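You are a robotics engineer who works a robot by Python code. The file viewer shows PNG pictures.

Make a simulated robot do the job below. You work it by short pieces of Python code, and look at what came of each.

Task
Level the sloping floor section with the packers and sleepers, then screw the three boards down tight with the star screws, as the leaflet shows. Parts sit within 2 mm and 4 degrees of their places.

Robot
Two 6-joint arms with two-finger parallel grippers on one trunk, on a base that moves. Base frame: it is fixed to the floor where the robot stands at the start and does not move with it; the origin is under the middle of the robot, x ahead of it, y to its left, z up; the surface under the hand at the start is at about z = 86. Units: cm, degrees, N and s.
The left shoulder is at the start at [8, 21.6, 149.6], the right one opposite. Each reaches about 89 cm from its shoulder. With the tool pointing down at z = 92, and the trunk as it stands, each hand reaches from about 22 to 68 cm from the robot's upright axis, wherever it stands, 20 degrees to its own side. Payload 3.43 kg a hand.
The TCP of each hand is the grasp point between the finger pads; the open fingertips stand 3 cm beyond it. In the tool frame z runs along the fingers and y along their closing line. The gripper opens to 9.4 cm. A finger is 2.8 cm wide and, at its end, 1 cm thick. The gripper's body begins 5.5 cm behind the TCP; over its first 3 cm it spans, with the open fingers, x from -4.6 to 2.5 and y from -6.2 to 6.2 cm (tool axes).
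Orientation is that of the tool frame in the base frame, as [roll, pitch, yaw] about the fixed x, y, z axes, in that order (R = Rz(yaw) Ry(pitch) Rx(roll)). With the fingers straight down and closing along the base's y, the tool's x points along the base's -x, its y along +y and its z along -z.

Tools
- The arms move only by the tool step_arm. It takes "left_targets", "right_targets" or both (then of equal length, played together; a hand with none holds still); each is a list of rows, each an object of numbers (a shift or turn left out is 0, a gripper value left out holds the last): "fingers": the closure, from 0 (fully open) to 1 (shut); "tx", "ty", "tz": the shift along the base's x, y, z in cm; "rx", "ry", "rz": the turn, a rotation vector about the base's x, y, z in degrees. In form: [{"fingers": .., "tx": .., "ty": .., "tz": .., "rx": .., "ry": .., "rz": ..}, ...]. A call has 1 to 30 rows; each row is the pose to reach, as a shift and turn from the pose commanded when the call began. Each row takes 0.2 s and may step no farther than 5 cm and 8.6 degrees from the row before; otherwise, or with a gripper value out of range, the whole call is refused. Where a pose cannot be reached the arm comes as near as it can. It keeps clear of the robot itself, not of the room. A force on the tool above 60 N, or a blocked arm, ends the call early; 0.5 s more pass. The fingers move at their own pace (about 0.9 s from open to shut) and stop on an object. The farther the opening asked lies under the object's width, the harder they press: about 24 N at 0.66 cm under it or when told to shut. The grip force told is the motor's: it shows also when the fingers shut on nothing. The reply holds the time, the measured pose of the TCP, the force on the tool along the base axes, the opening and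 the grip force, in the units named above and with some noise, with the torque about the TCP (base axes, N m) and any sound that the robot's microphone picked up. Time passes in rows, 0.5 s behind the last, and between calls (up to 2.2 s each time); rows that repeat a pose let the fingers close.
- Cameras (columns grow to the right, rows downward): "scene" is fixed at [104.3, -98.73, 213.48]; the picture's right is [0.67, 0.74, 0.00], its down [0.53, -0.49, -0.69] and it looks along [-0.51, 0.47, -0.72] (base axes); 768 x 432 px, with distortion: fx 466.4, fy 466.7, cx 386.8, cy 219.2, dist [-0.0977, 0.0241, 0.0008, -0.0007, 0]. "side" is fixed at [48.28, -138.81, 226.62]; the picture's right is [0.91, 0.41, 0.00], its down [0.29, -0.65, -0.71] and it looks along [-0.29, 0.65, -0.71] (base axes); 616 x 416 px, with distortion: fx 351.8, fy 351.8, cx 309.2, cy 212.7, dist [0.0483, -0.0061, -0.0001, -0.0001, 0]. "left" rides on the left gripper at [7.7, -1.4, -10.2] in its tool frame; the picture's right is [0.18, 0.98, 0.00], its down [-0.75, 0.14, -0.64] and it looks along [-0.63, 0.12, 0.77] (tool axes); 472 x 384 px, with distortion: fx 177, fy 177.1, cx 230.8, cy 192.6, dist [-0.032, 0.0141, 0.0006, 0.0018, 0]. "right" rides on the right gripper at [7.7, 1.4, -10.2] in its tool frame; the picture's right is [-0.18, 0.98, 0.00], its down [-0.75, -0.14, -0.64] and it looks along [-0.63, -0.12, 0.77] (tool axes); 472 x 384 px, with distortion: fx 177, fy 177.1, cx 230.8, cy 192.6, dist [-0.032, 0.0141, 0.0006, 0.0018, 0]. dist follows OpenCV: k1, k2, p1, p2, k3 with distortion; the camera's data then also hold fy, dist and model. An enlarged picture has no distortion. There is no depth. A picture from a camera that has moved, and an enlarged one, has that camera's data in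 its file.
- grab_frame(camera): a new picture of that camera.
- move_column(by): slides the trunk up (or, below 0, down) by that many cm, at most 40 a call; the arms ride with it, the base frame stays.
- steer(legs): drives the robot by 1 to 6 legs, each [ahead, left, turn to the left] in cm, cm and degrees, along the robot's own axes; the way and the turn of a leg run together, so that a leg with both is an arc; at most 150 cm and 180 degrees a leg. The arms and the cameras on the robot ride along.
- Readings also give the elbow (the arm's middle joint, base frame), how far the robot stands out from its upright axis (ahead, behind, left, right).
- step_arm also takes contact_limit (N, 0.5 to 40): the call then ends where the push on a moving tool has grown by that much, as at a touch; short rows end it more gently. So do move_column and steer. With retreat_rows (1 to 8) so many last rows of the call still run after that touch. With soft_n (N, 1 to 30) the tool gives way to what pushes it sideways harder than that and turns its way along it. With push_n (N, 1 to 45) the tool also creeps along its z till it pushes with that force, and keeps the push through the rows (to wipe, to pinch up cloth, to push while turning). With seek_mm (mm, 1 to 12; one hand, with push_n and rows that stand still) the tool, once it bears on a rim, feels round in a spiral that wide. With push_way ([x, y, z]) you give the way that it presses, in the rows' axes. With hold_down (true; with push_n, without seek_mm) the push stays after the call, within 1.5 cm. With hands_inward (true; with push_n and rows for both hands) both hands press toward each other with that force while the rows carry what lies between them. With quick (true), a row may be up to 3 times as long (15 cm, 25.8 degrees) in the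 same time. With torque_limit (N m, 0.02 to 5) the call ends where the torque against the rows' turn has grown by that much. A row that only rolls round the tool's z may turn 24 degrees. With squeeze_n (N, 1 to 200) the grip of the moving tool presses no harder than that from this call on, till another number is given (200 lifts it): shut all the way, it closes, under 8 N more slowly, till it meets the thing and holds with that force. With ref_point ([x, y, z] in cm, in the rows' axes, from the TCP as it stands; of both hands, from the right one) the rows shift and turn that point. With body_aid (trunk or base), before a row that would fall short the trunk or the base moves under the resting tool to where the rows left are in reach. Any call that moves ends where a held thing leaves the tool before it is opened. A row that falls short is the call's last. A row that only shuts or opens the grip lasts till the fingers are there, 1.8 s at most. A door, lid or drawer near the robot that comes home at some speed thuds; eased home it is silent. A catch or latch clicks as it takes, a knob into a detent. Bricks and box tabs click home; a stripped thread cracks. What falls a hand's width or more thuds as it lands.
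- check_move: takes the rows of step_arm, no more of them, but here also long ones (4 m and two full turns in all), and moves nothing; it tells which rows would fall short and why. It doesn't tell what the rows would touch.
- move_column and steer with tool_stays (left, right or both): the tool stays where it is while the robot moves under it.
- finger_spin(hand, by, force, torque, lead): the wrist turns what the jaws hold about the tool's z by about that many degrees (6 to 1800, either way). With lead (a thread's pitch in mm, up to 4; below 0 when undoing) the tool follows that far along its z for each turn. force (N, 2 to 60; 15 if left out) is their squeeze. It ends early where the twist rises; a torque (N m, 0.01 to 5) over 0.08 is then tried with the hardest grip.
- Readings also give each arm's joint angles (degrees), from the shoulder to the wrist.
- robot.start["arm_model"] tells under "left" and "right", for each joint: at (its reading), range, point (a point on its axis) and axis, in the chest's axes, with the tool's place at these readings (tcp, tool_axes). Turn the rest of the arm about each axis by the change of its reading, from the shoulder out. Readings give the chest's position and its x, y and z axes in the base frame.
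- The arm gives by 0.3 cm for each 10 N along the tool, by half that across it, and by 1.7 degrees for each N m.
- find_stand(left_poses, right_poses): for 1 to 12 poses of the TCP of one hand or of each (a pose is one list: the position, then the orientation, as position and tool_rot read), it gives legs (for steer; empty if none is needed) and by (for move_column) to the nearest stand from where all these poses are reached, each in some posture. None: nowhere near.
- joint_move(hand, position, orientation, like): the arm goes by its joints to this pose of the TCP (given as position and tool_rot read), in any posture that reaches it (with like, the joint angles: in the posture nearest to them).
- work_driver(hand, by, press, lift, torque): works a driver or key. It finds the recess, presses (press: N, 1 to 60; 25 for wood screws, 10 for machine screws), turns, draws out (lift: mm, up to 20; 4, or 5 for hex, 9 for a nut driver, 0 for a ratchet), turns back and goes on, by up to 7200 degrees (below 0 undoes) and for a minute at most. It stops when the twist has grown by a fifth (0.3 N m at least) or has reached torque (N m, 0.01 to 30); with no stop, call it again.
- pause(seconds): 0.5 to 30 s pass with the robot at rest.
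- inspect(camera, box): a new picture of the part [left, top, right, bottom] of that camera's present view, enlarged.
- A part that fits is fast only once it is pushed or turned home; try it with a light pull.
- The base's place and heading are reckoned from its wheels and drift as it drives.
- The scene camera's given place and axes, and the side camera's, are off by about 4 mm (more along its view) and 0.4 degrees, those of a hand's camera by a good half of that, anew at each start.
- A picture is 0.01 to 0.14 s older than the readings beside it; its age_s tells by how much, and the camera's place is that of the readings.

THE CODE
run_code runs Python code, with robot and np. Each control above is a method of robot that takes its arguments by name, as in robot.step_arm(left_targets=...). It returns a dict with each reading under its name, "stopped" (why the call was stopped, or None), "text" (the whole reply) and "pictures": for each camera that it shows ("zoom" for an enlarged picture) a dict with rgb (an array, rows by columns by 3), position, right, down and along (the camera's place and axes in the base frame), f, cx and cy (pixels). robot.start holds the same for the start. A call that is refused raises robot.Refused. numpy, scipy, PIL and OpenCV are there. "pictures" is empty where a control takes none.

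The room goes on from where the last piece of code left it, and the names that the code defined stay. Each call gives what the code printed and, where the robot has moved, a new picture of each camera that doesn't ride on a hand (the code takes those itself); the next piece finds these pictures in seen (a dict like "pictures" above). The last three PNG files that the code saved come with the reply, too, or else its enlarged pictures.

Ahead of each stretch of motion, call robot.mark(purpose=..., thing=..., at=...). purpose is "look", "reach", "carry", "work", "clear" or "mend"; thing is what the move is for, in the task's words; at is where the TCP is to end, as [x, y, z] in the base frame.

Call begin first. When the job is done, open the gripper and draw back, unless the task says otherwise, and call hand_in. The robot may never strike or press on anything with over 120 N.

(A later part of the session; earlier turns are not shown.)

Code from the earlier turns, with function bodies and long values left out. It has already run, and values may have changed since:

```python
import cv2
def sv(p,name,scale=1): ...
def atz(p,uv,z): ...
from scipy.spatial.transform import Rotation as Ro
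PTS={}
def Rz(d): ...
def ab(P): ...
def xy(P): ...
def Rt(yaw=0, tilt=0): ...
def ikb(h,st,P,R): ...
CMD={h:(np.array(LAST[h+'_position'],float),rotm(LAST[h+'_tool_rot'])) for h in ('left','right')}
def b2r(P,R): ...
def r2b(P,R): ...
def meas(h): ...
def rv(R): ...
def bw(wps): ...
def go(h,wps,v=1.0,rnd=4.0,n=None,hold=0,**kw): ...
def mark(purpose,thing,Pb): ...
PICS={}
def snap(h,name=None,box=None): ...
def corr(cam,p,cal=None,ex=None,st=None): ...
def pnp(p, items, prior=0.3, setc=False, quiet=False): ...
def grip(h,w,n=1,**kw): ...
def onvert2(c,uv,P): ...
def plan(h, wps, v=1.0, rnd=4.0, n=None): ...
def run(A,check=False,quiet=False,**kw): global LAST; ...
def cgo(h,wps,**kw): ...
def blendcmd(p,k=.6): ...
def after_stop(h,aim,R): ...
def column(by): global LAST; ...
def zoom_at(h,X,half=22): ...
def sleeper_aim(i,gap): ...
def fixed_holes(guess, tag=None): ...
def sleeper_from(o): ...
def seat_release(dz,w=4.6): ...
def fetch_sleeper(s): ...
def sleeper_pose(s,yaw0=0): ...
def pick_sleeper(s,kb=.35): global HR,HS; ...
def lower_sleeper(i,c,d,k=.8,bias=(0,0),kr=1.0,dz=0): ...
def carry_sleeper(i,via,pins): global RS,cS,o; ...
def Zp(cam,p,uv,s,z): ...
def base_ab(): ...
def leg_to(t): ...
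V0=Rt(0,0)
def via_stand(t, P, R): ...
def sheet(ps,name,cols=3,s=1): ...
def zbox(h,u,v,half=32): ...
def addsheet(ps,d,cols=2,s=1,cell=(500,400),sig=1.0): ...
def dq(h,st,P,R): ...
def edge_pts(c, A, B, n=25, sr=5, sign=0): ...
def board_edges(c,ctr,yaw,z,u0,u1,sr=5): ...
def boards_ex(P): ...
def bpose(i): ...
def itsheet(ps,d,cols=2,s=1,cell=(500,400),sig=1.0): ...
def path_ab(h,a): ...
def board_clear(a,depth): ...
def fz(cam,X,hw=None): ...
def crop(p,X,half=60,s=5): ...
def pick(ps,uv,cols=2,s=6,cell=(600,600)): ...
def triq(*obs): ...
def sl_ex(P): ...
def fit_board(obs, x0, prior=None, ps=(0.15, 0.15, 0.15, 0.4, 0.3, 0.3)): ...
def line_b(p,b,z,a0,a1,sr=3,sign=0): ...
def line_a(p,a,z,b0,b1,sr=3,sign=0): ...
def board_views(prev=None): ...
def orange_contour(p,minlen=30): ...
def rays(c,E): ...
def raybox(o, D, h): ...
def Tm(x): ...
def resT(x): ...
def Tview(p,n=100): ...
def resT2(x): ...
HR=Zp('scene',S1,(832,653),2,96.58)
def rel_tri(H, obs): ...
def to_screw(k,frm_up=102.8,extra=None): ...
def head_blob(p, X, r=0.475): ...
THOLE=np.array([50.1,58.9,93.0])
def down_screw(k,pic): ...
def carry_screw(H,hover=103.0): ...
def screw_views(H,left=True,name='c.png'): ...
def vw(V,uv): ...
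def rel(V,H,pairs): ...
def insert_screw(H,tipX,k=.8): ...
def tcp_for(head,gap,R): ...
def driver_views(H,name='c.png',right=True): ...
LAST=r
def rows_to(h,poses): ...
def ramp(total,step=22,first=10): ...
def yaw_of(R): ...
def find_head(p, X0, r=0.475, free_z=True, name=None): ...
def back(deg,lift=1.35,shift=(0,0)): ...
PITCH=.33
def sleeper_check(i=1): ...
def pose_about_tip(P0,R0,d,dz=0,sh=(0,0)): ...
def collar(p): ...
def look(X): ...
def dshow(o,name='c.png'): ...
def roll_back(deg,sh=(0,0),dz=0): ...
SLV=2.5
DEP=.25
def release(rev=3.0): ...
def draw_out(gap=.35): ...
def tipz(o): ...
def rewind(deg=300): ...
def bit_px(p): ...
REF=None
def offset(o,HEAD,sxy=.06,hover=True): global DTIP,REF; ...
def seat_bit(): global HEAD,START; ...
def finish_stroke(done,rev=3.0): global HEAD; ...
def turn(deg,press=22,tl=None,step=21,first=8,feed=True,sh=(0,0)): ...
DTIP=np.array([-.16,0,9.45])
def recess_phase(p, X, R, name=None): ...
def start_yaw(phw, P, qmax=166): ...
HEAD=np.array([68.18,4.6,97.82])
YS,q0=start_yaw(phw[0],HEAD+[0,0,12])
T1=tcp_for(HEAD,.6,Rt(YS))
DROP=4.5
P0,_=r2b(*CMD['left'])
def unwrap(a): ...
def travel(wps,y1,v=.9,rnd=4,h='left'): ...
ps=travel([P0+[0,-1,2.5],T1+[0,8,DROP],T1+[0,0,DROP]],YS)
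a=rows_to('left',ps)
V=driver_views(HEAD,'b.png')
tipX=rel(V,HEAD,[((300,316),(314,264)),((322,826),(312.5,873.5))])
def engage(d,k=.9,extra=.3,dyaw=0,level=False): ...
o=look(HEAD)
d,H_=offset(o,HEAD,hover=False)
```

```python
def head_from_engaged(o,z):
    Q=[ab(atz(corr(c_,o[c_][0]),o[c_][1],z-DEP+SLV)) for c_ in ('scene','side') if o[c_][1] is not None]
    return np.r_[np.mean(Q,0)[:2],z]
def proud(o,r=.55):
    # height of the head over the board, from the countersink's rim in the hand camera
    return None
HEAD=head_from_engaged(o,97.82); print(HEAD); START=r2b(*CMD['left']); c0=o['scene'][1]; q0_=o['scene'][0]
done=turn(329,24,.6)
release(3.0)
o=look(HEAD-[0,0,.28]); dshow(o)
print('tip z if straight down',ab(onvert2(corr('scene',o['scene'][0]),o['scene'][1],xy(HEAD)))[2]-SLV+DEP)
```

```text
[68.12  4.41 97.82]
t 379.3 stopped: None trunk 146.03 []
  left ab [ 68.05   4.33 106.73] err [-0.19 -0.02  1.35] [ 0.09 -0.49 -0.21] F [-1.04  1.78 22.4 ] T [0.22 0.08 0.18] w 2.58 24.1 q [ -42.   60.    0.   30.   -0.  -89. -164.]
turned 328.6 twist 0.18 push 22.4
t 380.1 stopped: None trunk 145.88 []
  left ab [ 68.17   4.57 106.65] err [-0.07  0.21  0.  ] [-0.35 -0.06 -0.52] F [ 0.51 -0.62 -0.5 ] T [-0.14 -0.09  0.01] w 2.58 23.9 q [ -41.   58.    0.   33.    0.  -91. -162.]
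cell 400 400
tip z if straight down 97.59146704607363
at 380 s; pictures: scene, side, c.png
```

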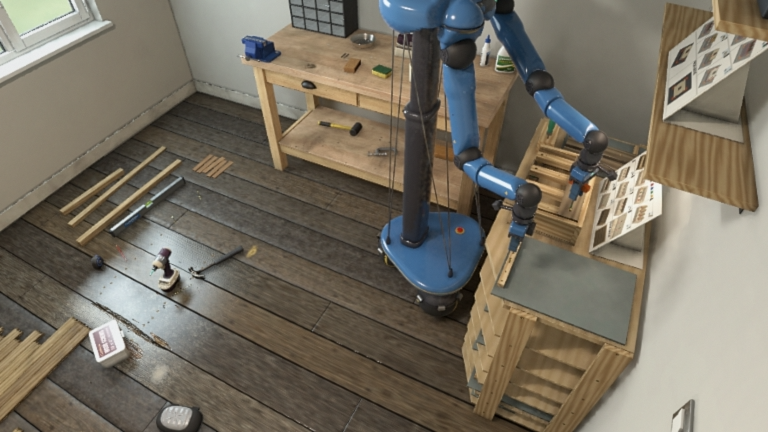

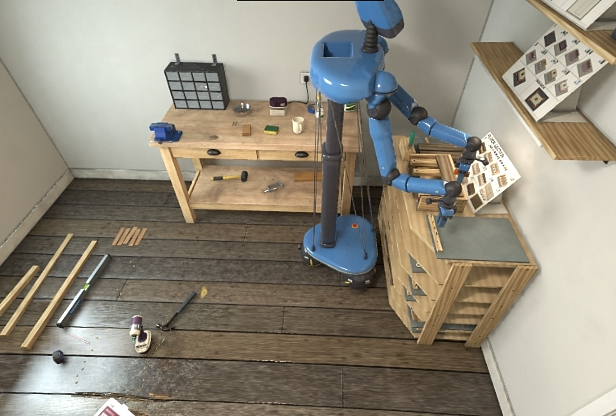

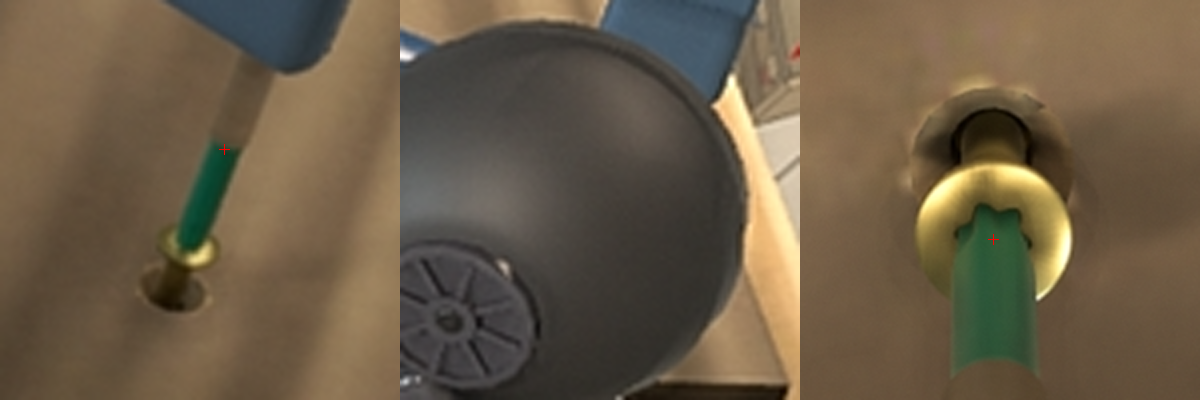

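```python
def seat_bit(**kw):
    global HEAD,START
    o=look(HEAD); d,H_=offset(o,HEAD)
    if not(np.abs(d[:2]).max()<.4 and .05<d[2]<1.2): dshow(o); raise RuntimeError('aim looks wrong')
    engage(d,**kw); o=look(HEAD); d,H_=offset(o,HEAD,hover=False); dshow(o)
    e=o['head'][2]-REF
    if not(d[2]<-.12 and np.abs(e).max()<7): print(e); raise RuntimeError('bit not in')
    START=r2b(*CMD['left'])
def finish_stroke(done,rev=3.0,released=False):
    global HEAD
    if not released: release(rev)
    z=HEAD[2]-PITCH*(done-3)/360; o=look(np.r_[HEAD[:2],z]); HEAD=head_from_engaged(o,z)
    if o['scene'][1] is not None and o['side'][1] is not None: print('head z seen',round(tipz(o)[2]+DEP,2),'reckoned',round(z,2))
    sh,dd=draw_out(); o=look(HEAD); d,H_=offset(o,HEAD); dshow(o)
    if d[2]<.08 or o['head'][2][1]>REF[1]-8: raise RuntimeError('bit not out')
    return dd
finish_stroke(done-10,released=True)
for i in range(3):
    rewind(300); seat_bit()
    done=turn(303,15,.62); assert not LAST['stopped']
    finish_stroke(done); print('---',HEAD)
```

```text
side load [ 0.89 -1.44] shift [ 0.05 -0.09] untwist 0
t 381.0 stopped: None trunk 145.91 []
  left ab [ 68.17   4.34 107.14] err [-0.13  0.07 -0.12] [ 0.17  0.14 -0.52] F [-0.44 -0.05 -1.3 ] T [-0.01 -0.04  0.02] w 2.58 23.9 q [ -42.   60.    0.   32.    0.  -91. -162.]
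tip-head [ 0.02 -0.02  0.17] head [68.13  4.49 97.53] cams 1 res 0.2 r 0.471 42 tip in tool [-0.17 -0.03  9.45]
cell 400 400
t 384.4 stopped: None trunk 145.91 []
  left ab [ 67.95   4.44 107.16] err [-0.17  0.18 -0.1 ] [-0.1  -0.01 -0.62] F [-0.7   0.69 -1.2 ] T [-0.03 -0.01  0.01] w 2.57 24.0 q [-42.  58.   0.  34.   0. -92. 138.]
tip-head [-0.03 -0.12  0.36] head [68.13  4.48 97.53] cams 1 res 0.1 r 0.463 43 tip in tool [-0.15 -0.02  9.45]
t 385.5 stopped: None trunk 145.99 []
  left ab [ 68.16   4.44 106.68] err [0.01 0.07 0.34] [-0.15 -0.42 -0.81] F [ 0.49 -0.4   5.7 ] T [ 0.    0.   -0.03] w 2.57 24.3 q [-42.  58.   0.  33.  -0. -91. 138.]
tip-head [ 0.03  0.   -0.25] head [68.14  4.48 97.53] cams 1 res 0.0 r 0.448 41 tip in tool [-0.15 -0.02  9.45]
cell 400 400
t 389.4 stopped: None trunk 146.09 []
  left ab [ 68.14   4.4  106.27] err [-0.13 -0.06  0.73] [ 0.18 -0.31  0.19] F [-1.89  1.78 16.4 ] T [0.14 0.13 0.25] w 2.57 23.8 q [ -42.   61.    0.   27.   -0.  -88. -164.]
turned 302.2 twist 0.25 push 16.4
t 390.0 stopped: None trunk 145.98 []
  left ab [ 68.15   4.6  106.25] err [-0.12  0.13 -0.19] [-0.41  0.07 -0.72] F [ 0.66 -0.25  2.9 ] T [-0.13  0.06 -0.01] w 2.57 24.2 q [ -41.   59.    0.   32.    0.  -90. -162.]
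side load [-0.61 -1.31] shift [-0.04 -0.08] untwist 0
t 391.1 stopped: None trunk 146.0 []
  left ab [ 68.13   4.73 107.18] err [-0.11  0.35 -0.08] [-0.05  0.13 -0.71] F [ 0.49  0.46 -1.  ] T [ 0.01 -0.   -0.03] w 2.57 23.6 q [ -41.   59.    0.   33.    0.  -92. -162.]
tip-head [0.02 0.04 0.52] head [68.09  4.53 97.26] cams 1 res 1.1 r 0.468 42 tip in tool [-0.17  0.02  9.45]
cell 400 400
--- [68.15  4.51 97.26]
t 394.5 stopped: None trunk 146.0 []
  left ab [ 67.9    4.44 107.07] err [-0.25  0.07 -0.19] [ 0.08  0.21 -0.41] F [-0.57 -0.1  -0.9 ] T [-0.   -0.01  0.01] w 2.57 24.2 q [-42.  59.   0.  33.   0. -92. 138.]
tip-head [-0.06 -0.05  0.48] head [68.09  4.52 97.26] cams 1 res 1.0 r 0.464 41 tip in tool [-0.17  0.03  9.45]
t 395.7 stopped: None trunk 146.07 []
  left ab [ 68.21   4.54 106.41] err [0.02 0.13 0.18] [-0.02  0.2  -0.62] F [-2.52 -0.44  5.5 ] T [0.03 0.13 0.01] w 2.57 23.3 q [-41.  60.   0.  29.   0. -89. 138.]
tip-head [ 0.03 -0.04 -0.16] head [68.13  4.52 97.26] cams 1 res 0.4 r 0.462 41 tip in tool [-0.17  0.03  9.45]
cell 400 400
t 399.9 stopped: None trunk 145.93 []
  left ab [ 68.29   4.47 106.21] err [-0.03 -0.04  0.8 ] [-0.27 -0.31  0.08] F [-2.15  0.81 13.  ] T [0.02 0.14 0.3 ] w 2.57 24.1 q [ -41.   59.    0.   30.    0.  -89. -164.]
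turned 302.3 twist 0.3 push 13.0
t 400.5 stopped: None trunk 145.97 []
  left ab [ 68.3    4.5  106.22] err [-0.02 -0.02  0.1 ] [-0.17 -0.14 -0.52] F [-0.6  -1.59  1.8 ] T [-0.09  0.05  0.03] w 2.57 24.1 q [ -41.   58.    0.   32.    0.  -90. -162.]
side load [-0.56 -0.89] shift [-0.03 -0.05] untwist 0
t 401.6 stopped: None trunk 145.96 []
  left ab [ 68.01   4.78 106.74] err [-0.28  0.32 -0.12] [ 0.14 -0.17 -0.61] F [ 0.58 -0.43 -1.3 ] T [-0.01 -0.02 -0.01] w 2.57 24.6 q [ -41.   58.    0.   34.   -0.  -92. -162.]
tip-head [-0.1   0.22  0.39] head [68.11  4.57 96.99] cams 1 res 0.5 r 0.469 46 tip in tool [-0.18  0.02  9.45]
cell 400 400
--- [68.15  4.56 96.98]
t 405.0 stopped: None trunk 145.96 []
  left ab [ 68.2    4.66 106.72] err [ 0.    0.25 -0.14] [ 0.1   0.01 -0.52] F [-0.01  0.54 -0.5 ] T [ 0.    0.   -0.04] w 2.57 23.6 q [-41.  58.   0.  33.   0. -92. 138.]
tip-head [0.07 0.11 0.43] head [68.12  4.57 96.98] cams 1 res 0.4 r 0.462 41 tip in tool [-0.18  0.03  9.45]
t 406.1 stopped: None trunk 146.07 []
  left ab [ 68.02   4.36 106.14] err [-0.12  0.04  0.25] [ 0.12 -0.19 -0.82] F [-0.2   0.61  5.2 ] T [ 0.09 -0.04  0.  ] w 2.57 23.4 q [-42.  60.   0.  29.  -0. -89. 138.]
tip-head [ 0.01  0.06 -0.37] head [68.07  4.58 96.99] cams 1 res 1.3 r 0.451 41 tip in tool [-0.18  0.03  9.45]
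cell 400 400
t 410.4 stopped: None trunk 145.97 []
  left ab [ 68.05   4.45 105.89] err [-0.21  0.05  0.84] [ 0.14 -0.4   0.19] F [-1.58  0.92 17.5 ] T [0.12 0.18 0.33] w 2.58 23.8 q [ -42.   60.    0.   27.   -0.  -87. -164.]
turned 302.1 twist 0.33 push 17.5
t 411.1 stopped: None trunk 145.96 []
  left ab [ 68.34   4.42 105.93] err [ 0.08  0.   -0.1 ] [ 0.39  0.16 -0.62] F [-0.57 -0.1   0.1 ] T [0.01 0.02 0.04] w 2.58 23.4 q [ -42.   60.    0.   29.   -0.  -89. -162.]
side load [-0.19  0.07] shift [-0.01  0.  ] untwist 0
t 412.1 stopped: None trunk 145.85 []
  left ab [ 68.16   4.56 106.46] err [-0.09  0.14 -0.21] [ 0.35  0.06 -0.62] F [ 1.29  0.58 -0.4 ] T [-0.02  0.01  0.  ] w 2.58 24.1 q [ -42.   59.    0.   31.   -0.  -90. -162.]
tip-head [-0.02  0.14  0.4 ] head [68.1   4.61 96.71] cams 1 res 0.2 r 0.468 45 tip in tool [-0.22  0.03  9.45]
cell 400 400
--- [68.11  4.6  96.71]
at 412 s; pictures: scene, side, c.png
```

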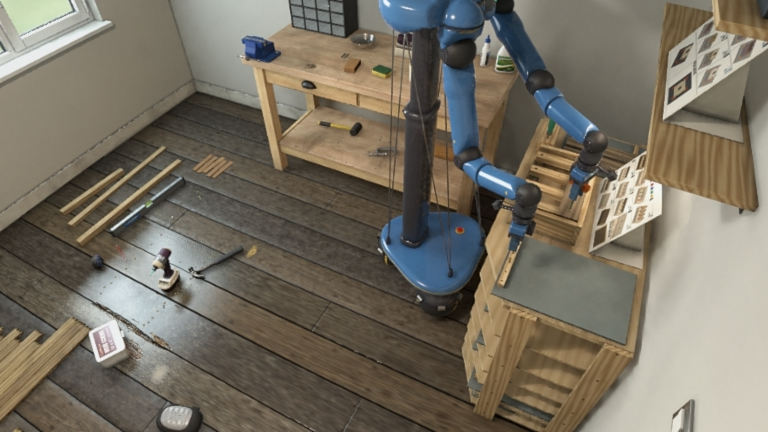

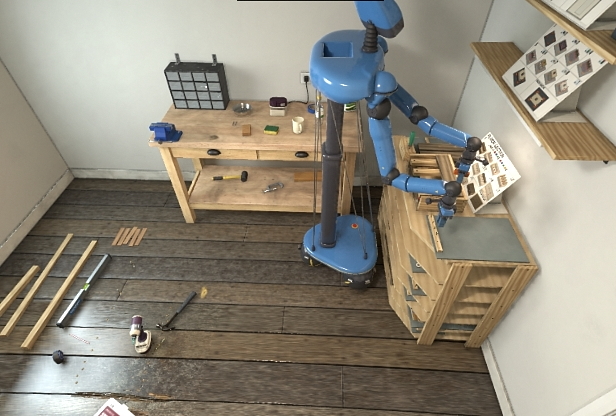

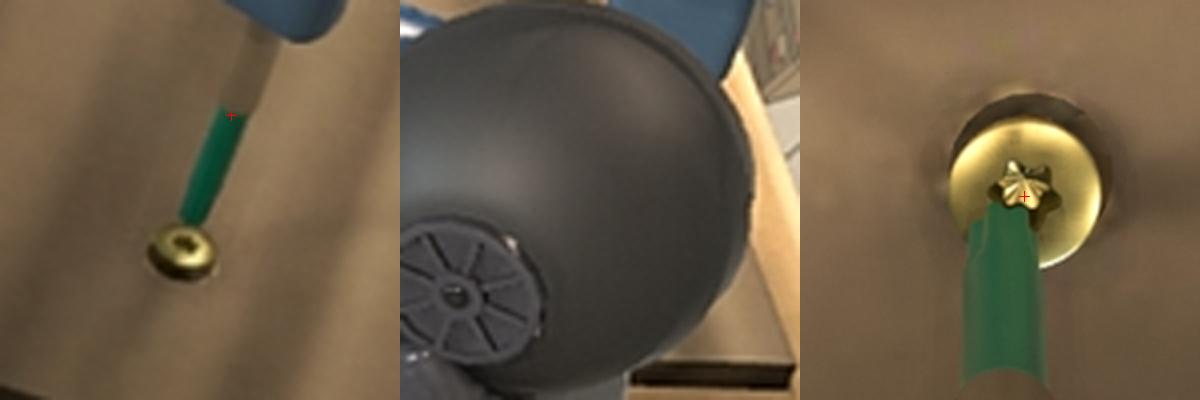

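```python
PITCH=.29; HEAD=np.array([68.11,4.47,96.83])
rewind(300); seat_bit()
done=turn(303,16,.72,step=18); assert not LAST['stopped']
finish_stroke(done,3.5); print('---',HEAD)
rewind(300); seat_bit()
done=turn(303,18,.72,step=11,first=6,feed=True)
o=look(HEAD-[0,0,.15]); dshow(o)
```

```text
t 415.6 stopped: None trunk 145.85 []
  left ab [ 68.1    4.37 106.57] err [-0.03  0.05 -0.1 ] [ 0.   -0.   -0.32] F [-0.33  0.55 -0.2 ] T [-0.   -0.01 -0.01] w 2.57 24.0 q [-42.  59.   0.  31.  -0. -90. 138.]
tip-head [-0.02 -0.02  0.38] head [68.12  4.47 96.83] cams 1 res 0.1 r 0.463 44 tip in tool [-0.22  0.04  9.45]
t 416.8 stopped: None trunk 145.98 []
  left ab [ 68.1    4.49 105.93] err [-0.05  0.15  0.19] [ 0.03 -0.3  -0.52] F [-0.28  0.11  5.2 ] T [ 0.01  0.05 -0.02] w 2.57 24.5 q [-42.  60.   0.  29.  -0. -88. 138.]
tip-head [ 0.02  0.01 -0.26] head [68.13  4.47 96.83] cams 1 res 0.3 r 0.448 42 tip in tool [-0.22  0.04  9.45]
cell 400 400
t 421.6 stopped: None trunk 146.01 []
  left ab [ 68.3    4.5  105.72] err [0.03 0.07 0.85] [0.04 0.09 0.28] F [-1.23  0.14 13.7 ] T [0.05 0.14 0.41] w 2.58 24.0 q [ -41.   62.    0.   24.    0.  -86. -164.]
turned 302.2 twist 0.41 push 13.7
t 422.2 stopped: None trunk 145.91 []
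  left ab [ 68.22   4.59 105.75] err [-0.06  0.15  0.13] [-0.04 -0.09 -0.72] F [-0.07 -1.04  1.8 ] T [-0.07 -0.02 -0.03] w 2.58 23.8 q [ -41.   59.    0.   29.    0.  -88. -162.]
side load [ 0.17 -0.72] shift [ 0.01 -0.04] untwist 0
t 423.2 stopped: None trunk 145.93 []
  left ab [ 68.16   4.55 106.22] err [-0.12  0.16 -0.15] [ 0.32 -0.03 -0.92] F [ 0.89  0.09 -1.  ] T [0. 0. 0.] w 2.58 23.8 q [ -41.   59.    0.   30.   -0.  -90. -162.]
tip-head [-0.04  0.09  0.37] head [68.1   4.49 96.59] cams 1 res 0.7 r 0.467 45 tip in tool [-0.22  0.04  9.45]
cell 400 400
--- [68.14  4.47 96.59]
t 426.6 stopped: None trunk 145.93 []
  left ab [ 68.27   4.54 106.36] err [ 0.12  0.2  -0.01] [ 0.   -0.   -0.42] F [ 0.12 -1.11 -0.6 ] T [-0.02  0.02  0.  ] w 2.58 24.3 q [-42.  59.   0.  30.  -0. -90. 139.]
tip-head [-0.02  0.01  0.4 ] head [68.13  4.48 96.59] cams 1 res 0.3 r 0.464 43 tip in tool [-0.23  0.05  9.45]
t 427.7 stopped: None trunk 145.96 []
  left ab [ 68.02   4.42 105.59] err [-0.15  0.09  0.17] [ 0.16 -0.48 -0.62] F [2.06 0.93 6.1 ] T [ 0.1  -0.14  0.  ] w 2.57 23.7 q [-42.  60.   0.  28.  -0. -88. 139.]
tip-head [ 0.02 -0.03 -0.17] head [68.13  4.48 96.59] cams 1 res 0.2 r 0.461 42 tip in tool [-0.23  0.05  9.45]
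cell 400 400
t 431.3 stopped: stopped in row 14 (left hand): the torque grew by the amount asked; the commanded pose is now the measured one trunk 145.91 ['stopped in row 14 (left hand): the torque grew by the amount asked; the commanded pose is now the measured one']
  left ab [ 67.88   4.64 105.45] err [0. 0. 0.] [0. 0. 0.] F [-1.11  0.74  1.6 ] T [ 0.05  0.08 -0.03] w 2.57 23.9 q [-42.  58.   0.  32.   0. -89.  25.]
turned 113.9 twist -0.03 push 1.6
cell 400 400
at 431 s; pictures: scene, side, c.png
```

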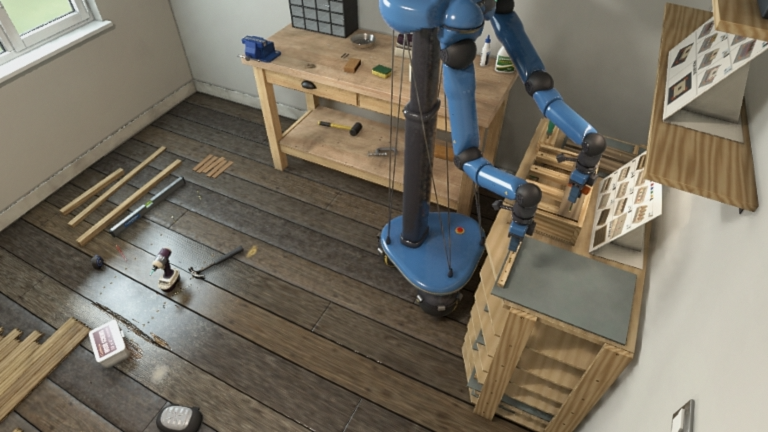

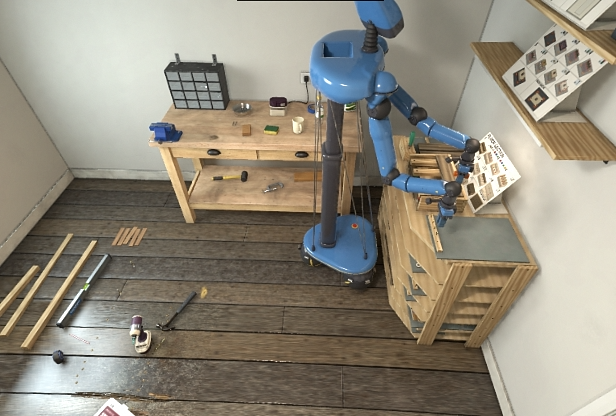

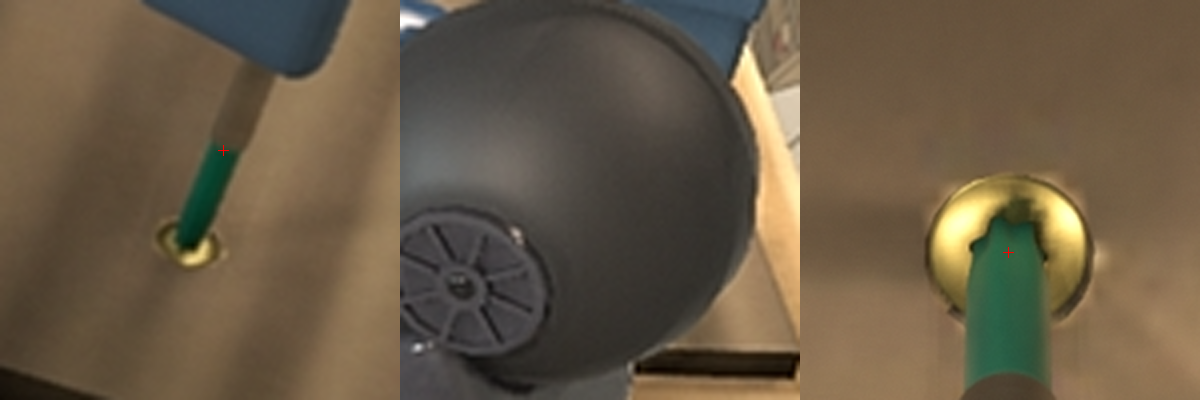

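```python
print(LAST['text'].split('\n')[-3:])
CMD['left']=meas('left'); mark('clear','star screw',(68,4.6,110.7))
draw_out(.4)
HEAD=np.array([68.14,4.5,96.47]); o=look(HEAD); d,H_=offset(o,HEAD); dshow(o); assert o['head'][2][1]<REF[1]-8
column(4.5)
DTIP=np.array([-.2,.03,9.35])
def to_block(y=2.8):
    T1=tcp_for(THOLE,.9,Rt(y)); P0,_=r2b(*CMD['left'])
    return T1,[(70.5,44,108.8),(68.5,56,107.5),(59,58.9,104.6),T1]
T1,wps=to_block()
CMD['left']=(CMD['left'][0],meas('left')[1])
ps=travel(wps,2.8,1.0,4); a=rows_to('left',ps); print(len(a),np.round([P+R@DTIP for P,R in ps],1).tolist())
assert run({'left':unwrap(a)},check=True)
mark('carry','star driver',(50.1,58.9,96.2))
run({'left':a})
def block_views():
    SLz=zbox('left',230,137,20); D=fz('side',THOLE+[0,0,1.5]); dc=crop(D,THOLE+[0,0,1.5],50)
    sheet([dict(rgb=cv2.resize(dc['rgb'],None,fx=6,fy=6,interpolation=cv2.INTER_CUBIC)),dict(rgb=cv2.resize(SLz['rgb'][:,36:436],None,fx=1.5,fy=1.5,interpolation=cv2.INTER_CUBIC))],'b.png',2,1)
    Sc=dict(SLz); Sc['rgb']=SLz['rgb'][:,36:436]; Sc['cx']=SLz['cx']-36; print('bit',bit_px(SLz))
    return [(dc,6),(Sc,1.5)]
V=block_views(); S1,D1=board_views(); sv(S1,'a.png',2)
```

```text
['chest position: [1.44, 28.48, 145.91]', 'chest axes: [[0.9358, 0.3526, -0.0002], [-0.3526, 0.9358, 0.0], [0.0002, 0.0, 1.0]]', 'stopped in row 14 (left hand): the torque grew by the amount asked; the commanded pose is now the measured one']
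side load [-0.8   0.52] shift [-0.05  0.03] untwist 0
t 432.4 stopped: None trunk 145.93 []
  left ab [ 67.94   4.6  106.17] err [ 0.11 -0.07 -0.06] [-0.35 -0.1  -0.4 ] F [-0.82  0.09 -0.5 ] T [-0.01  0.    0.02] w 2.57 24.1 q [-42.  57.   0.  35.   0. -91.  24.]
tip-head [-0.06 -0.09  0.32] head [68.18  4.51 96.47] cams 1 res 0.7 r 0.458 44 tip in tool [-0.23  0.05  9.45]
cell 400 400
t 433.6 stopped: None trunk 150.33 []
  left ab [ 68.05   4.5  110.69] err [ 0.22 -0.17  0.06] [-0.32 -0.01 -0.4 ] F [ 1.31  0.36 -0.1 ] T [-0.01  0.03  0.03] w 2.57 23.5 q [-42.  57.   0.  35.   0. -91.  24.]
  right ab [ 54.55 -21.44 103.97] err [-0.27 -0.05 -0.09] [-0.1   0.1   0.18] F [-0.25 -0.66  0.6 ] T [0.   0.01 0.03] w 2.02 0.0 q [  36.   14.    0.   97.   -0. -112.  -37.]
[-83.7, 0.3]
18 [[68.2, 6.2, 101.2], [68.4, 9.4, 101.1], [68.7, 14.0, 100.8], [69.0, 18.6, 100.6], [69.3, 23.1, 100.4], [69.7, 27.7, 100.2], [70.0, 32.3, 100.0], [70.3, 36.9, 99.8], [70.5, 41.4, 99.6], [70.3, 46.0, 99.2], [69.6, 50.5, 98.7], [68.3, 54.8, 98.1], [64.7, 57.2, 96.9], [60.5, 58.4, 95.7], [56.0, 58.9, 94.8], [52.7, 58.9, 94.3], [50.7, 58.9, 94.0], [50.1, 58.9, 93.9]]
t 438.1 stopped: None trunk 150.44 []
  left ab [ 50.19  58.55 103.22] err [ 0.29 -0.31 -0.03] [-0.01  0.2  -0.12] F [-0.42 -0.27  0.1 ] T [-0.02 -0.   -0.01] w 2.57 24.3 q [  20.   -3.    0.  117.    0. -114.  -17.]
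cell 600 600
bit (np.float64(247.0), 173.0)
at 438 s; pictures: scene, side, c.png, b.png, a.png
```

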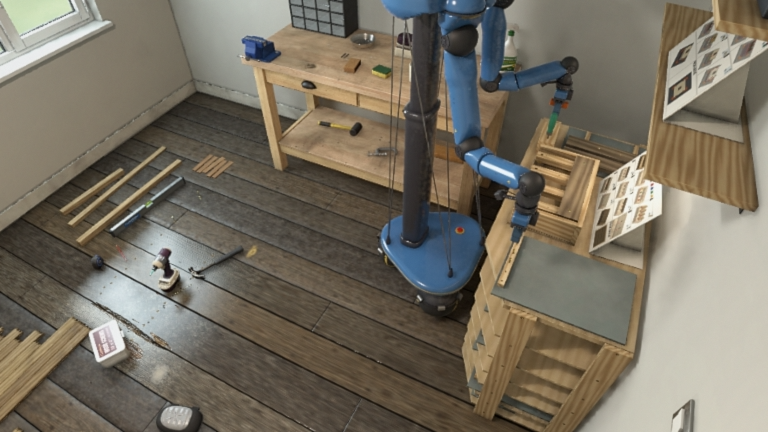

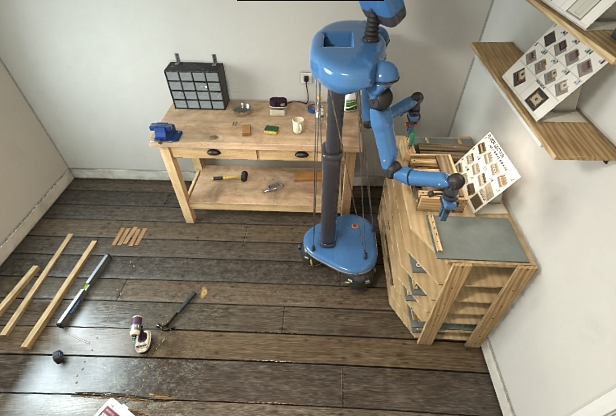

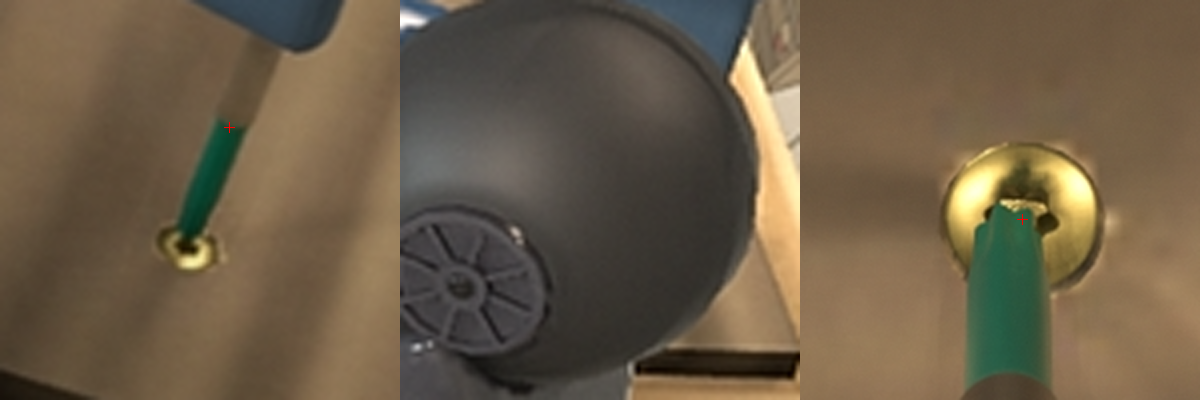

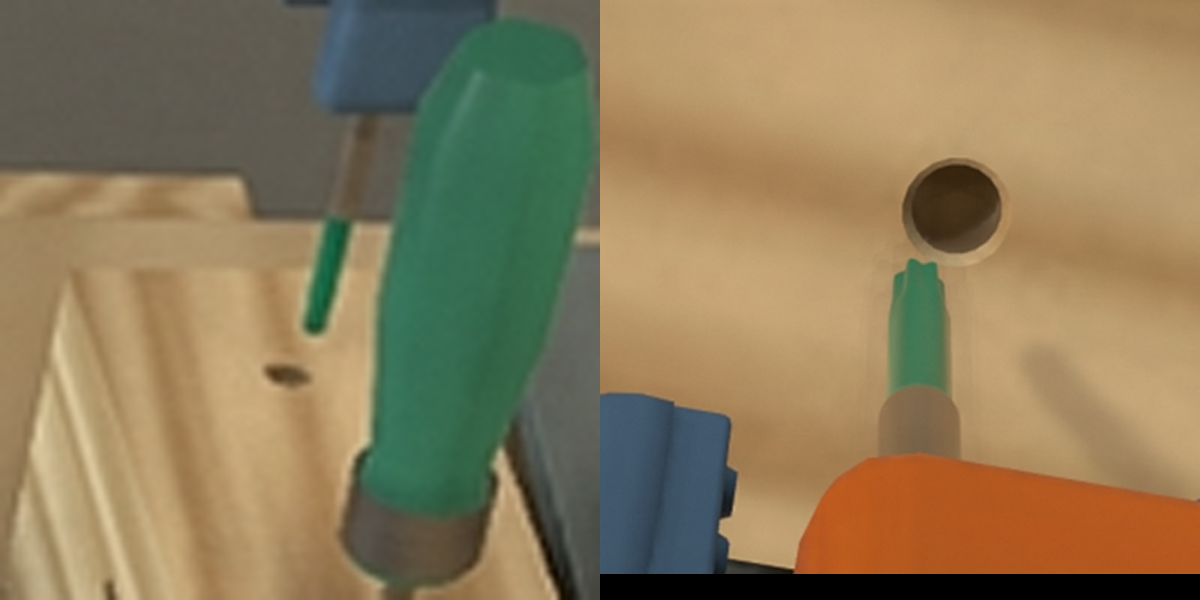

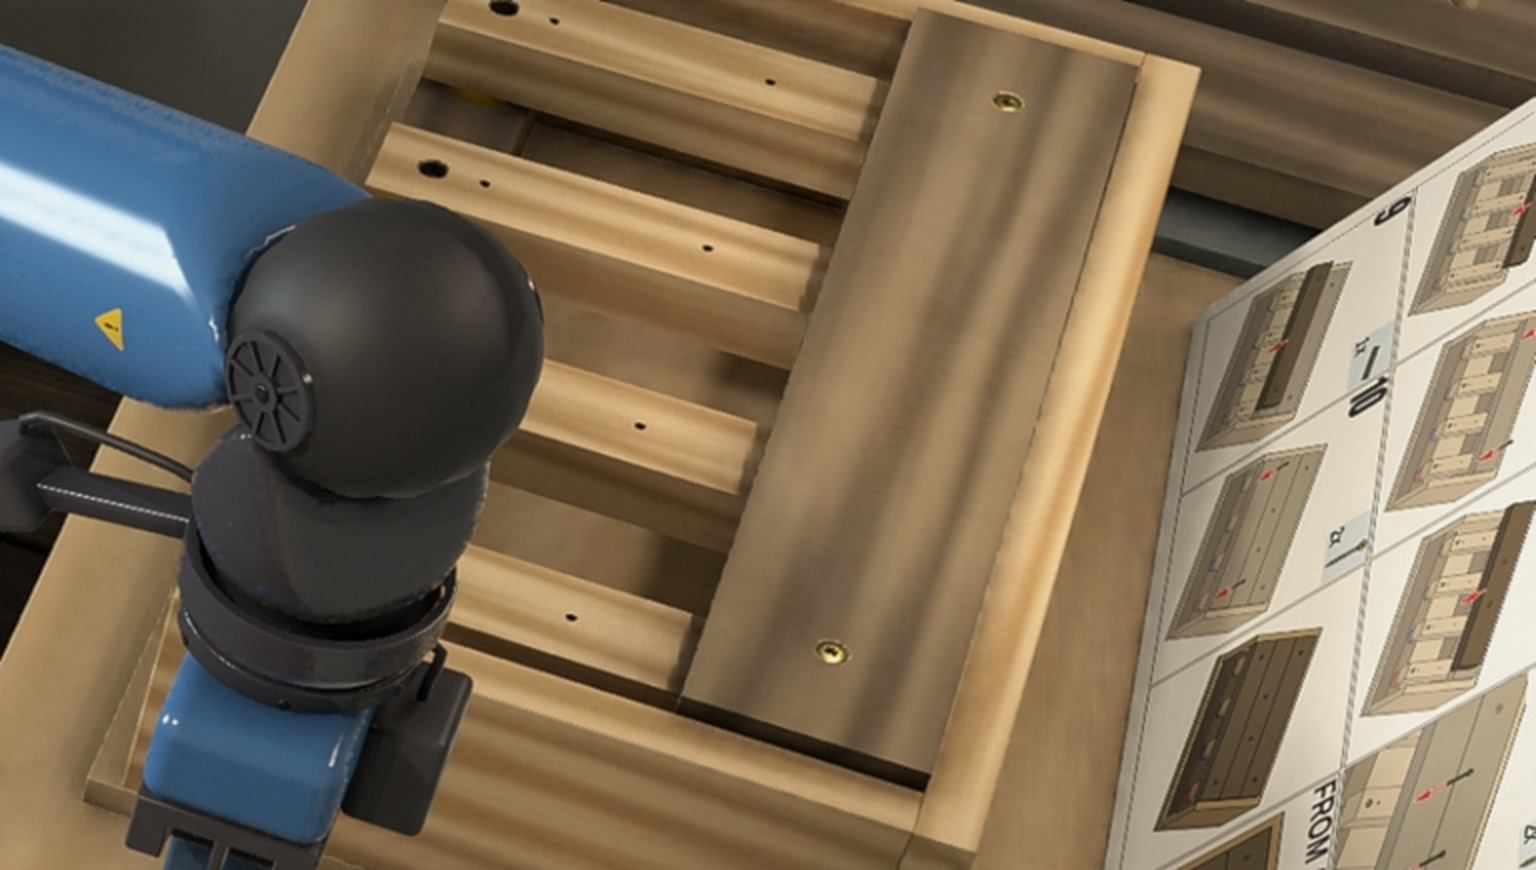

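```python
def put_driver(tipX,k=.85,lean=-.08):
    P0,R0=r2b(*CMD['left']); d=THOLE-tipX; aim=P0+np.r_[k*d[:2],0]; h=-d[2]; zm=r2b(*meas('left'))[0][2]
    zend=P0[2]-(zm-96.1)
    go('left',[(aim+[0,0,-h*.35],R0),(aim+[0,0,-h-.3],R0),(np.r_[aim[0]+lean,aim[1],zend],R0)],rnd=.15,n=12,contact_limit=7)
    if LAST['stopped']: after_stop('left',aim,R0)
tipX=rel(V,THOLE,[((287,375),(314,330)),((957,212),(916.7,280))])
put_driver(tipX)
p=snap('left'); sv(p,'a.png',1.5)
```

```text
side hole seen at [50.09 58.85]; left hole seen at [50.11 58.79]; 
tip-hole [ 0.18 -0.31  1.18] res [-0.5  0.1 -0.   0.1]
t 441.8 stopped: None trunk 150.43 []
  left ab [49.99 58.85 96.21] err [ 0.32 -0.27  0.08] [-0.01  0.2  -0.12] F [-0.01  0.54 -1.1 ] T [ 0.02 -0.01 -0.03] w 2.57 23.6 q [  21.   -5.    0.  107.    0. -102.  -18.]
at 442 s; pictures: scene, side, a.png
```

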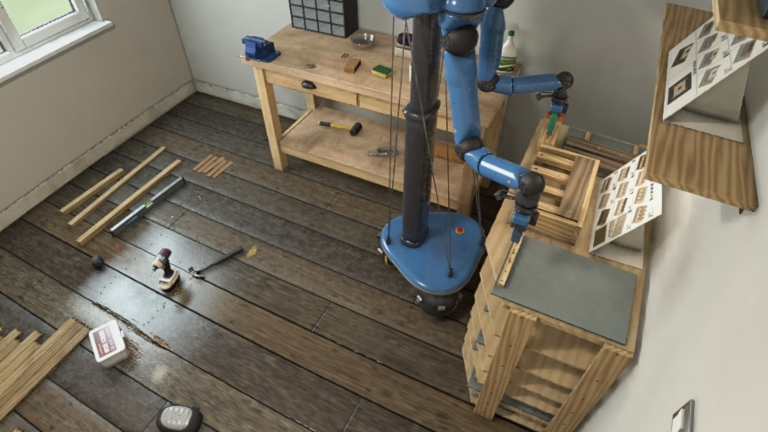

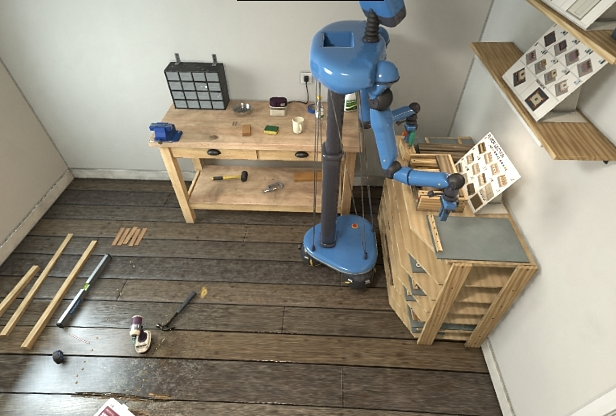

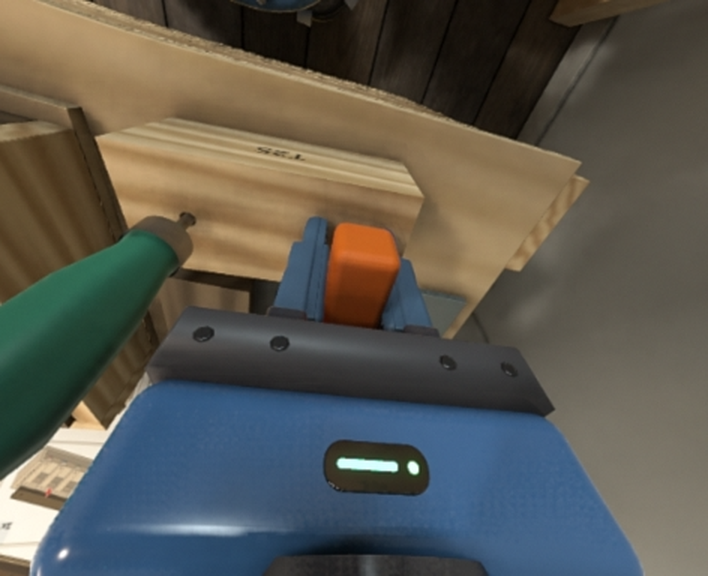

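```python
def leave_driver():
    mark('clear','star driver',(50.1,58.9,103))
    grip('left',5.0,n=1)
    P,R=r2b(*meas('left')); CMD['left']=b2r(P+[0,.05,0],Rt(2.7))
def to_board(i,drop):
    C,Y=bpose(i); G=np.array([C[0],C[1],91.6])
    mark('reach','middle board' if i==2 else 'front board',G)
    P,R=r2b(*CMD['left'])
    cgo('left',[((P[0],P[1],103.2),R),((60,58.9,103.4),R),((C[0]-4,C[1]+(1 if i==1 else 0),95.2+drop+.6),Rt(Y),8.4),((C[0],C[1],95.2+drop),Rt(Y))],rnd=2.5)
    column(-drop); return C,Y
leave_driver()
C2,Y2=to_board(2,5.5)
p=snap('left','LM'); sv(p,'a.png',2.5)
ZL=[zoom_at('left',PTS[k],32) for k in ('bo2n','bo2f','bo1f')]; sheet([z for z in ZL if z],'b.png',2)
TS=fz('scene',(50.1,58.9,97)); TD_=fz('side',(50.1,58.9,97)); sheet([crop(TS,(50.1,58.9,97),75),crop(TD_,(50.1,58.9,97),75)],'c.png',2,3)
```

```text
t 442.5 stopped: None trunk 150.44 []
  left ab [50.   58.84 96.22] err [ 0.33 -0.29  0.09] [-0.01  0.2  -0.02] F [-0.09 -0.1  -0.35] T [-0.01 -0.03  0.04] w 4.97 0.0 q [  21.   -5.    0.  107.    0. -102.  -18.]
t 445.0 stopped: None trunk 150.43 []
  left ab [ 77.34  57.88 100.72] err [-0.15 -0.12  0.02] [ 0.3  -0.01  0.13] F [ 0.08  0.5  -0.4 ] T [-0.03  0.   -0.05] w 8.38 0.0 q [ 10.  41.   0.  47.  -0. -89. -11.]
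t 446.2 stopped: None trunk 145.1 []
  left ab [77.28 57.93 95.23] err [-0.21 -0.08 -0.14] [ 0.3  -0.11  0.13] F [ 0.32 -0.01 -0.1 ] T [-0.05 -0.04  0.01] w 8.38 0.1 q [ 10.  41.   0.  47.  -0. -88. -11.]
  right ab [ 54.54 -21.65  98.55] err [-0.28 -0.26 -0.18] [-0.2  -0.    0.18] F [-0.43  0.27 -0.1 ] T [-0.02 -0.    0.01] w 2.02 0.0 q [  36.   14.    0.   97.   -0. -112.  -37.]
[-78.2, 5.8]
cell 500 400
cell 500 500
at 446 s; pictures: scene, side, a.png, b.png, c.png
```

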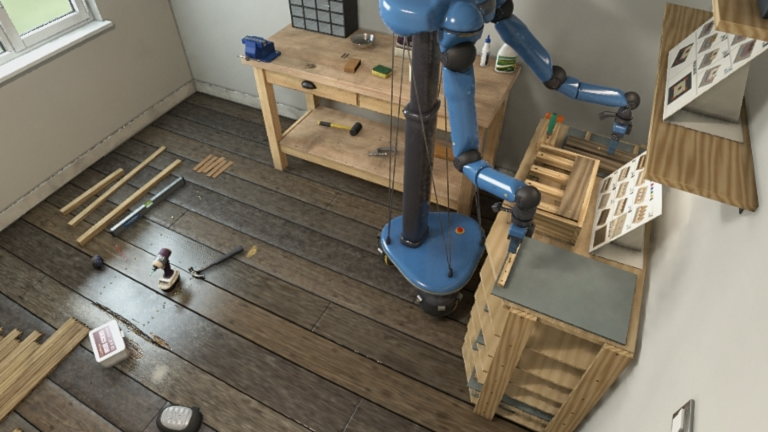

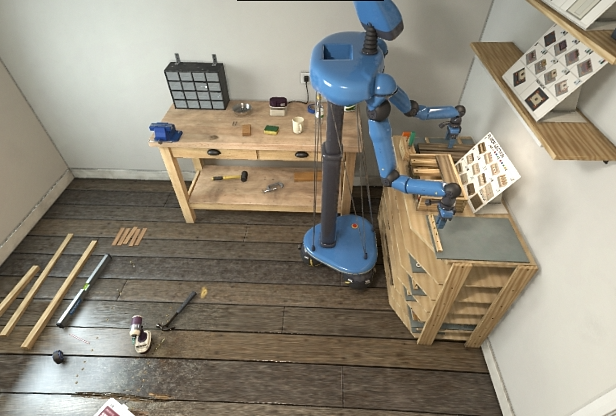

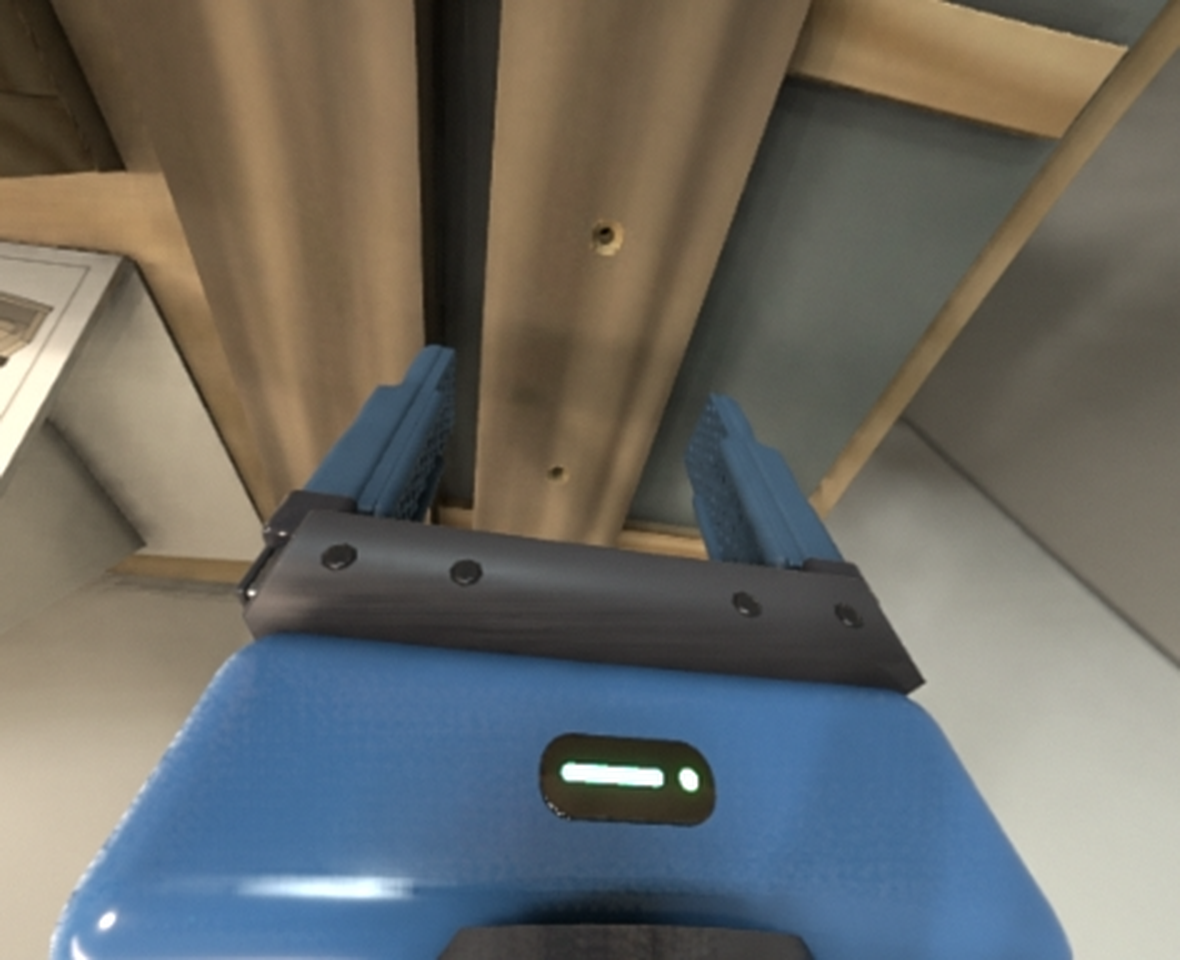

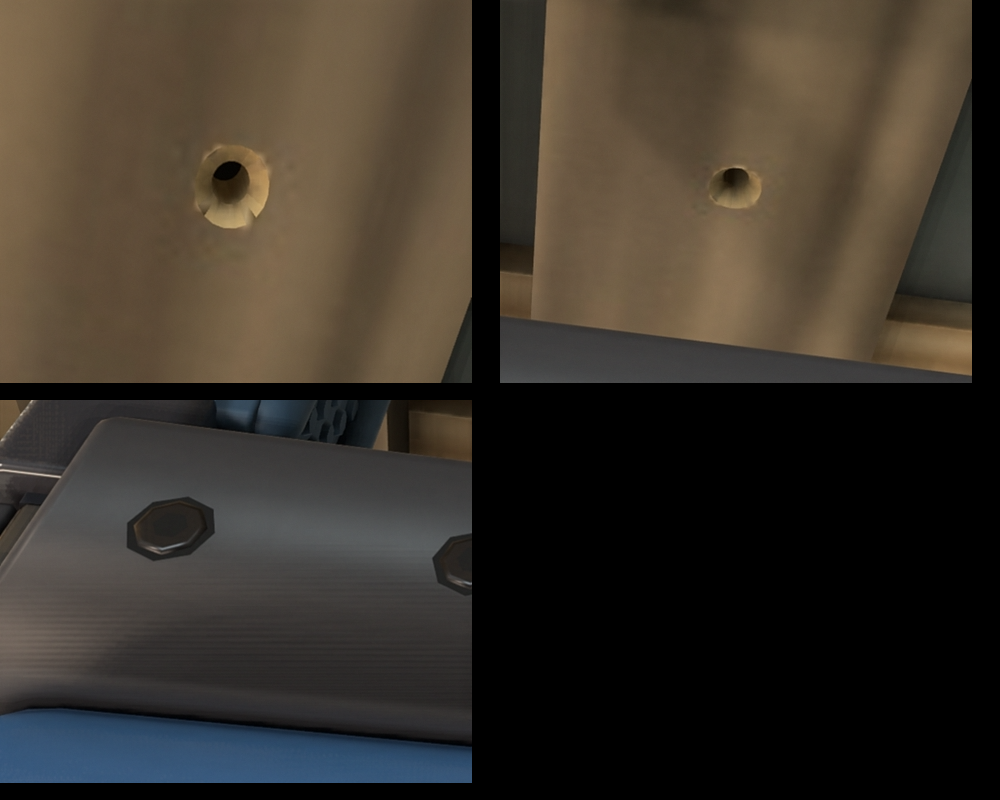

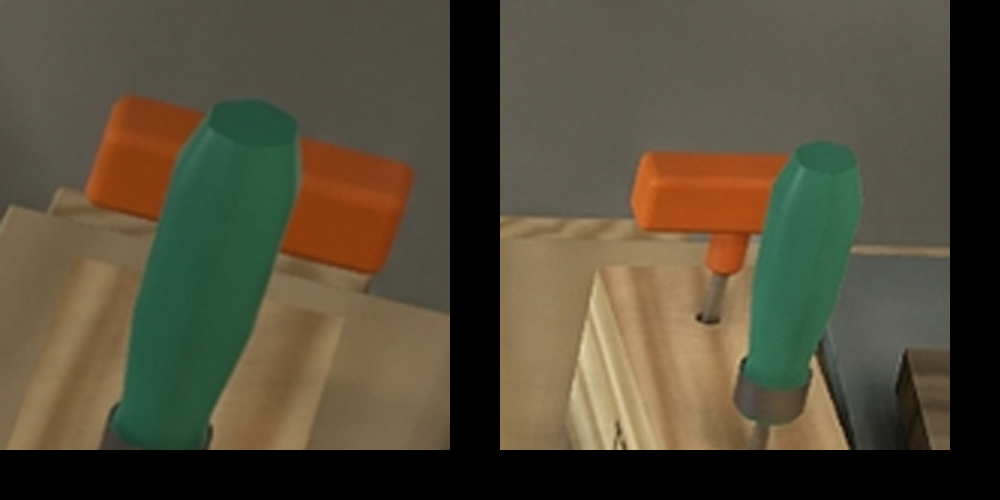

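```python
Pb,Rb=pnp(ZL[0],itsheet(ZL,{'bo2n':(232.5,186.5),'bo2f':(735,187.5)}),prior=.15)
board_edges(corr('left',PICS['LM']),C2,Y2,89.78,-8,6,sr=4)
blendcmd(ZL[0],.8)
G2=np.array([C2[0],C2[1],91.6]); R2=Rt(Y2)
cgo('left',[((G2[0],G2[1],94.0),R2),(G2,R2)],rnd=.6,contact_limit=6)
p=snap('left','LN')
ZL=[zoom_at('left',PTS[k],32) for k in ('bo2n','bo2f')]+[zbox('left',178,145),zbox('left',283,165)]; sheet([z for z in ZL if z],'b.png',2)
```

```text
pnp ex [ 0.04  0.07  0.04  0.01  0.   -0.07] sd [0.02 0.02 0.05 0.15 0.15 0.1 ] n 2 maxres 0.3 tool ab [77.43 57.97 95.28]
edge -1 offset -3.82 yaw 0.02 25 25
edge 1 offset 3.724 yaw -0.06 25 25
seen-cmd [-0.07 -0.04 -0.09] [0.33 0.1  0.06]
t 448.1 stopped: None trunk 145.1 []
  left ab [77.53 57.89 91.32] err [ 0.03 -0.12 -0.28] [-0.2   0.2   0.03] F [ 0.68 -0.47 -0.8 ] T [-0.01 -0.02  0.  ] w 8.38 0.1 q [ 10.  45.   0.  33.   0. -78. -11.]
cell 500 400
at 448 s; pictures: scene, side, b.png
```

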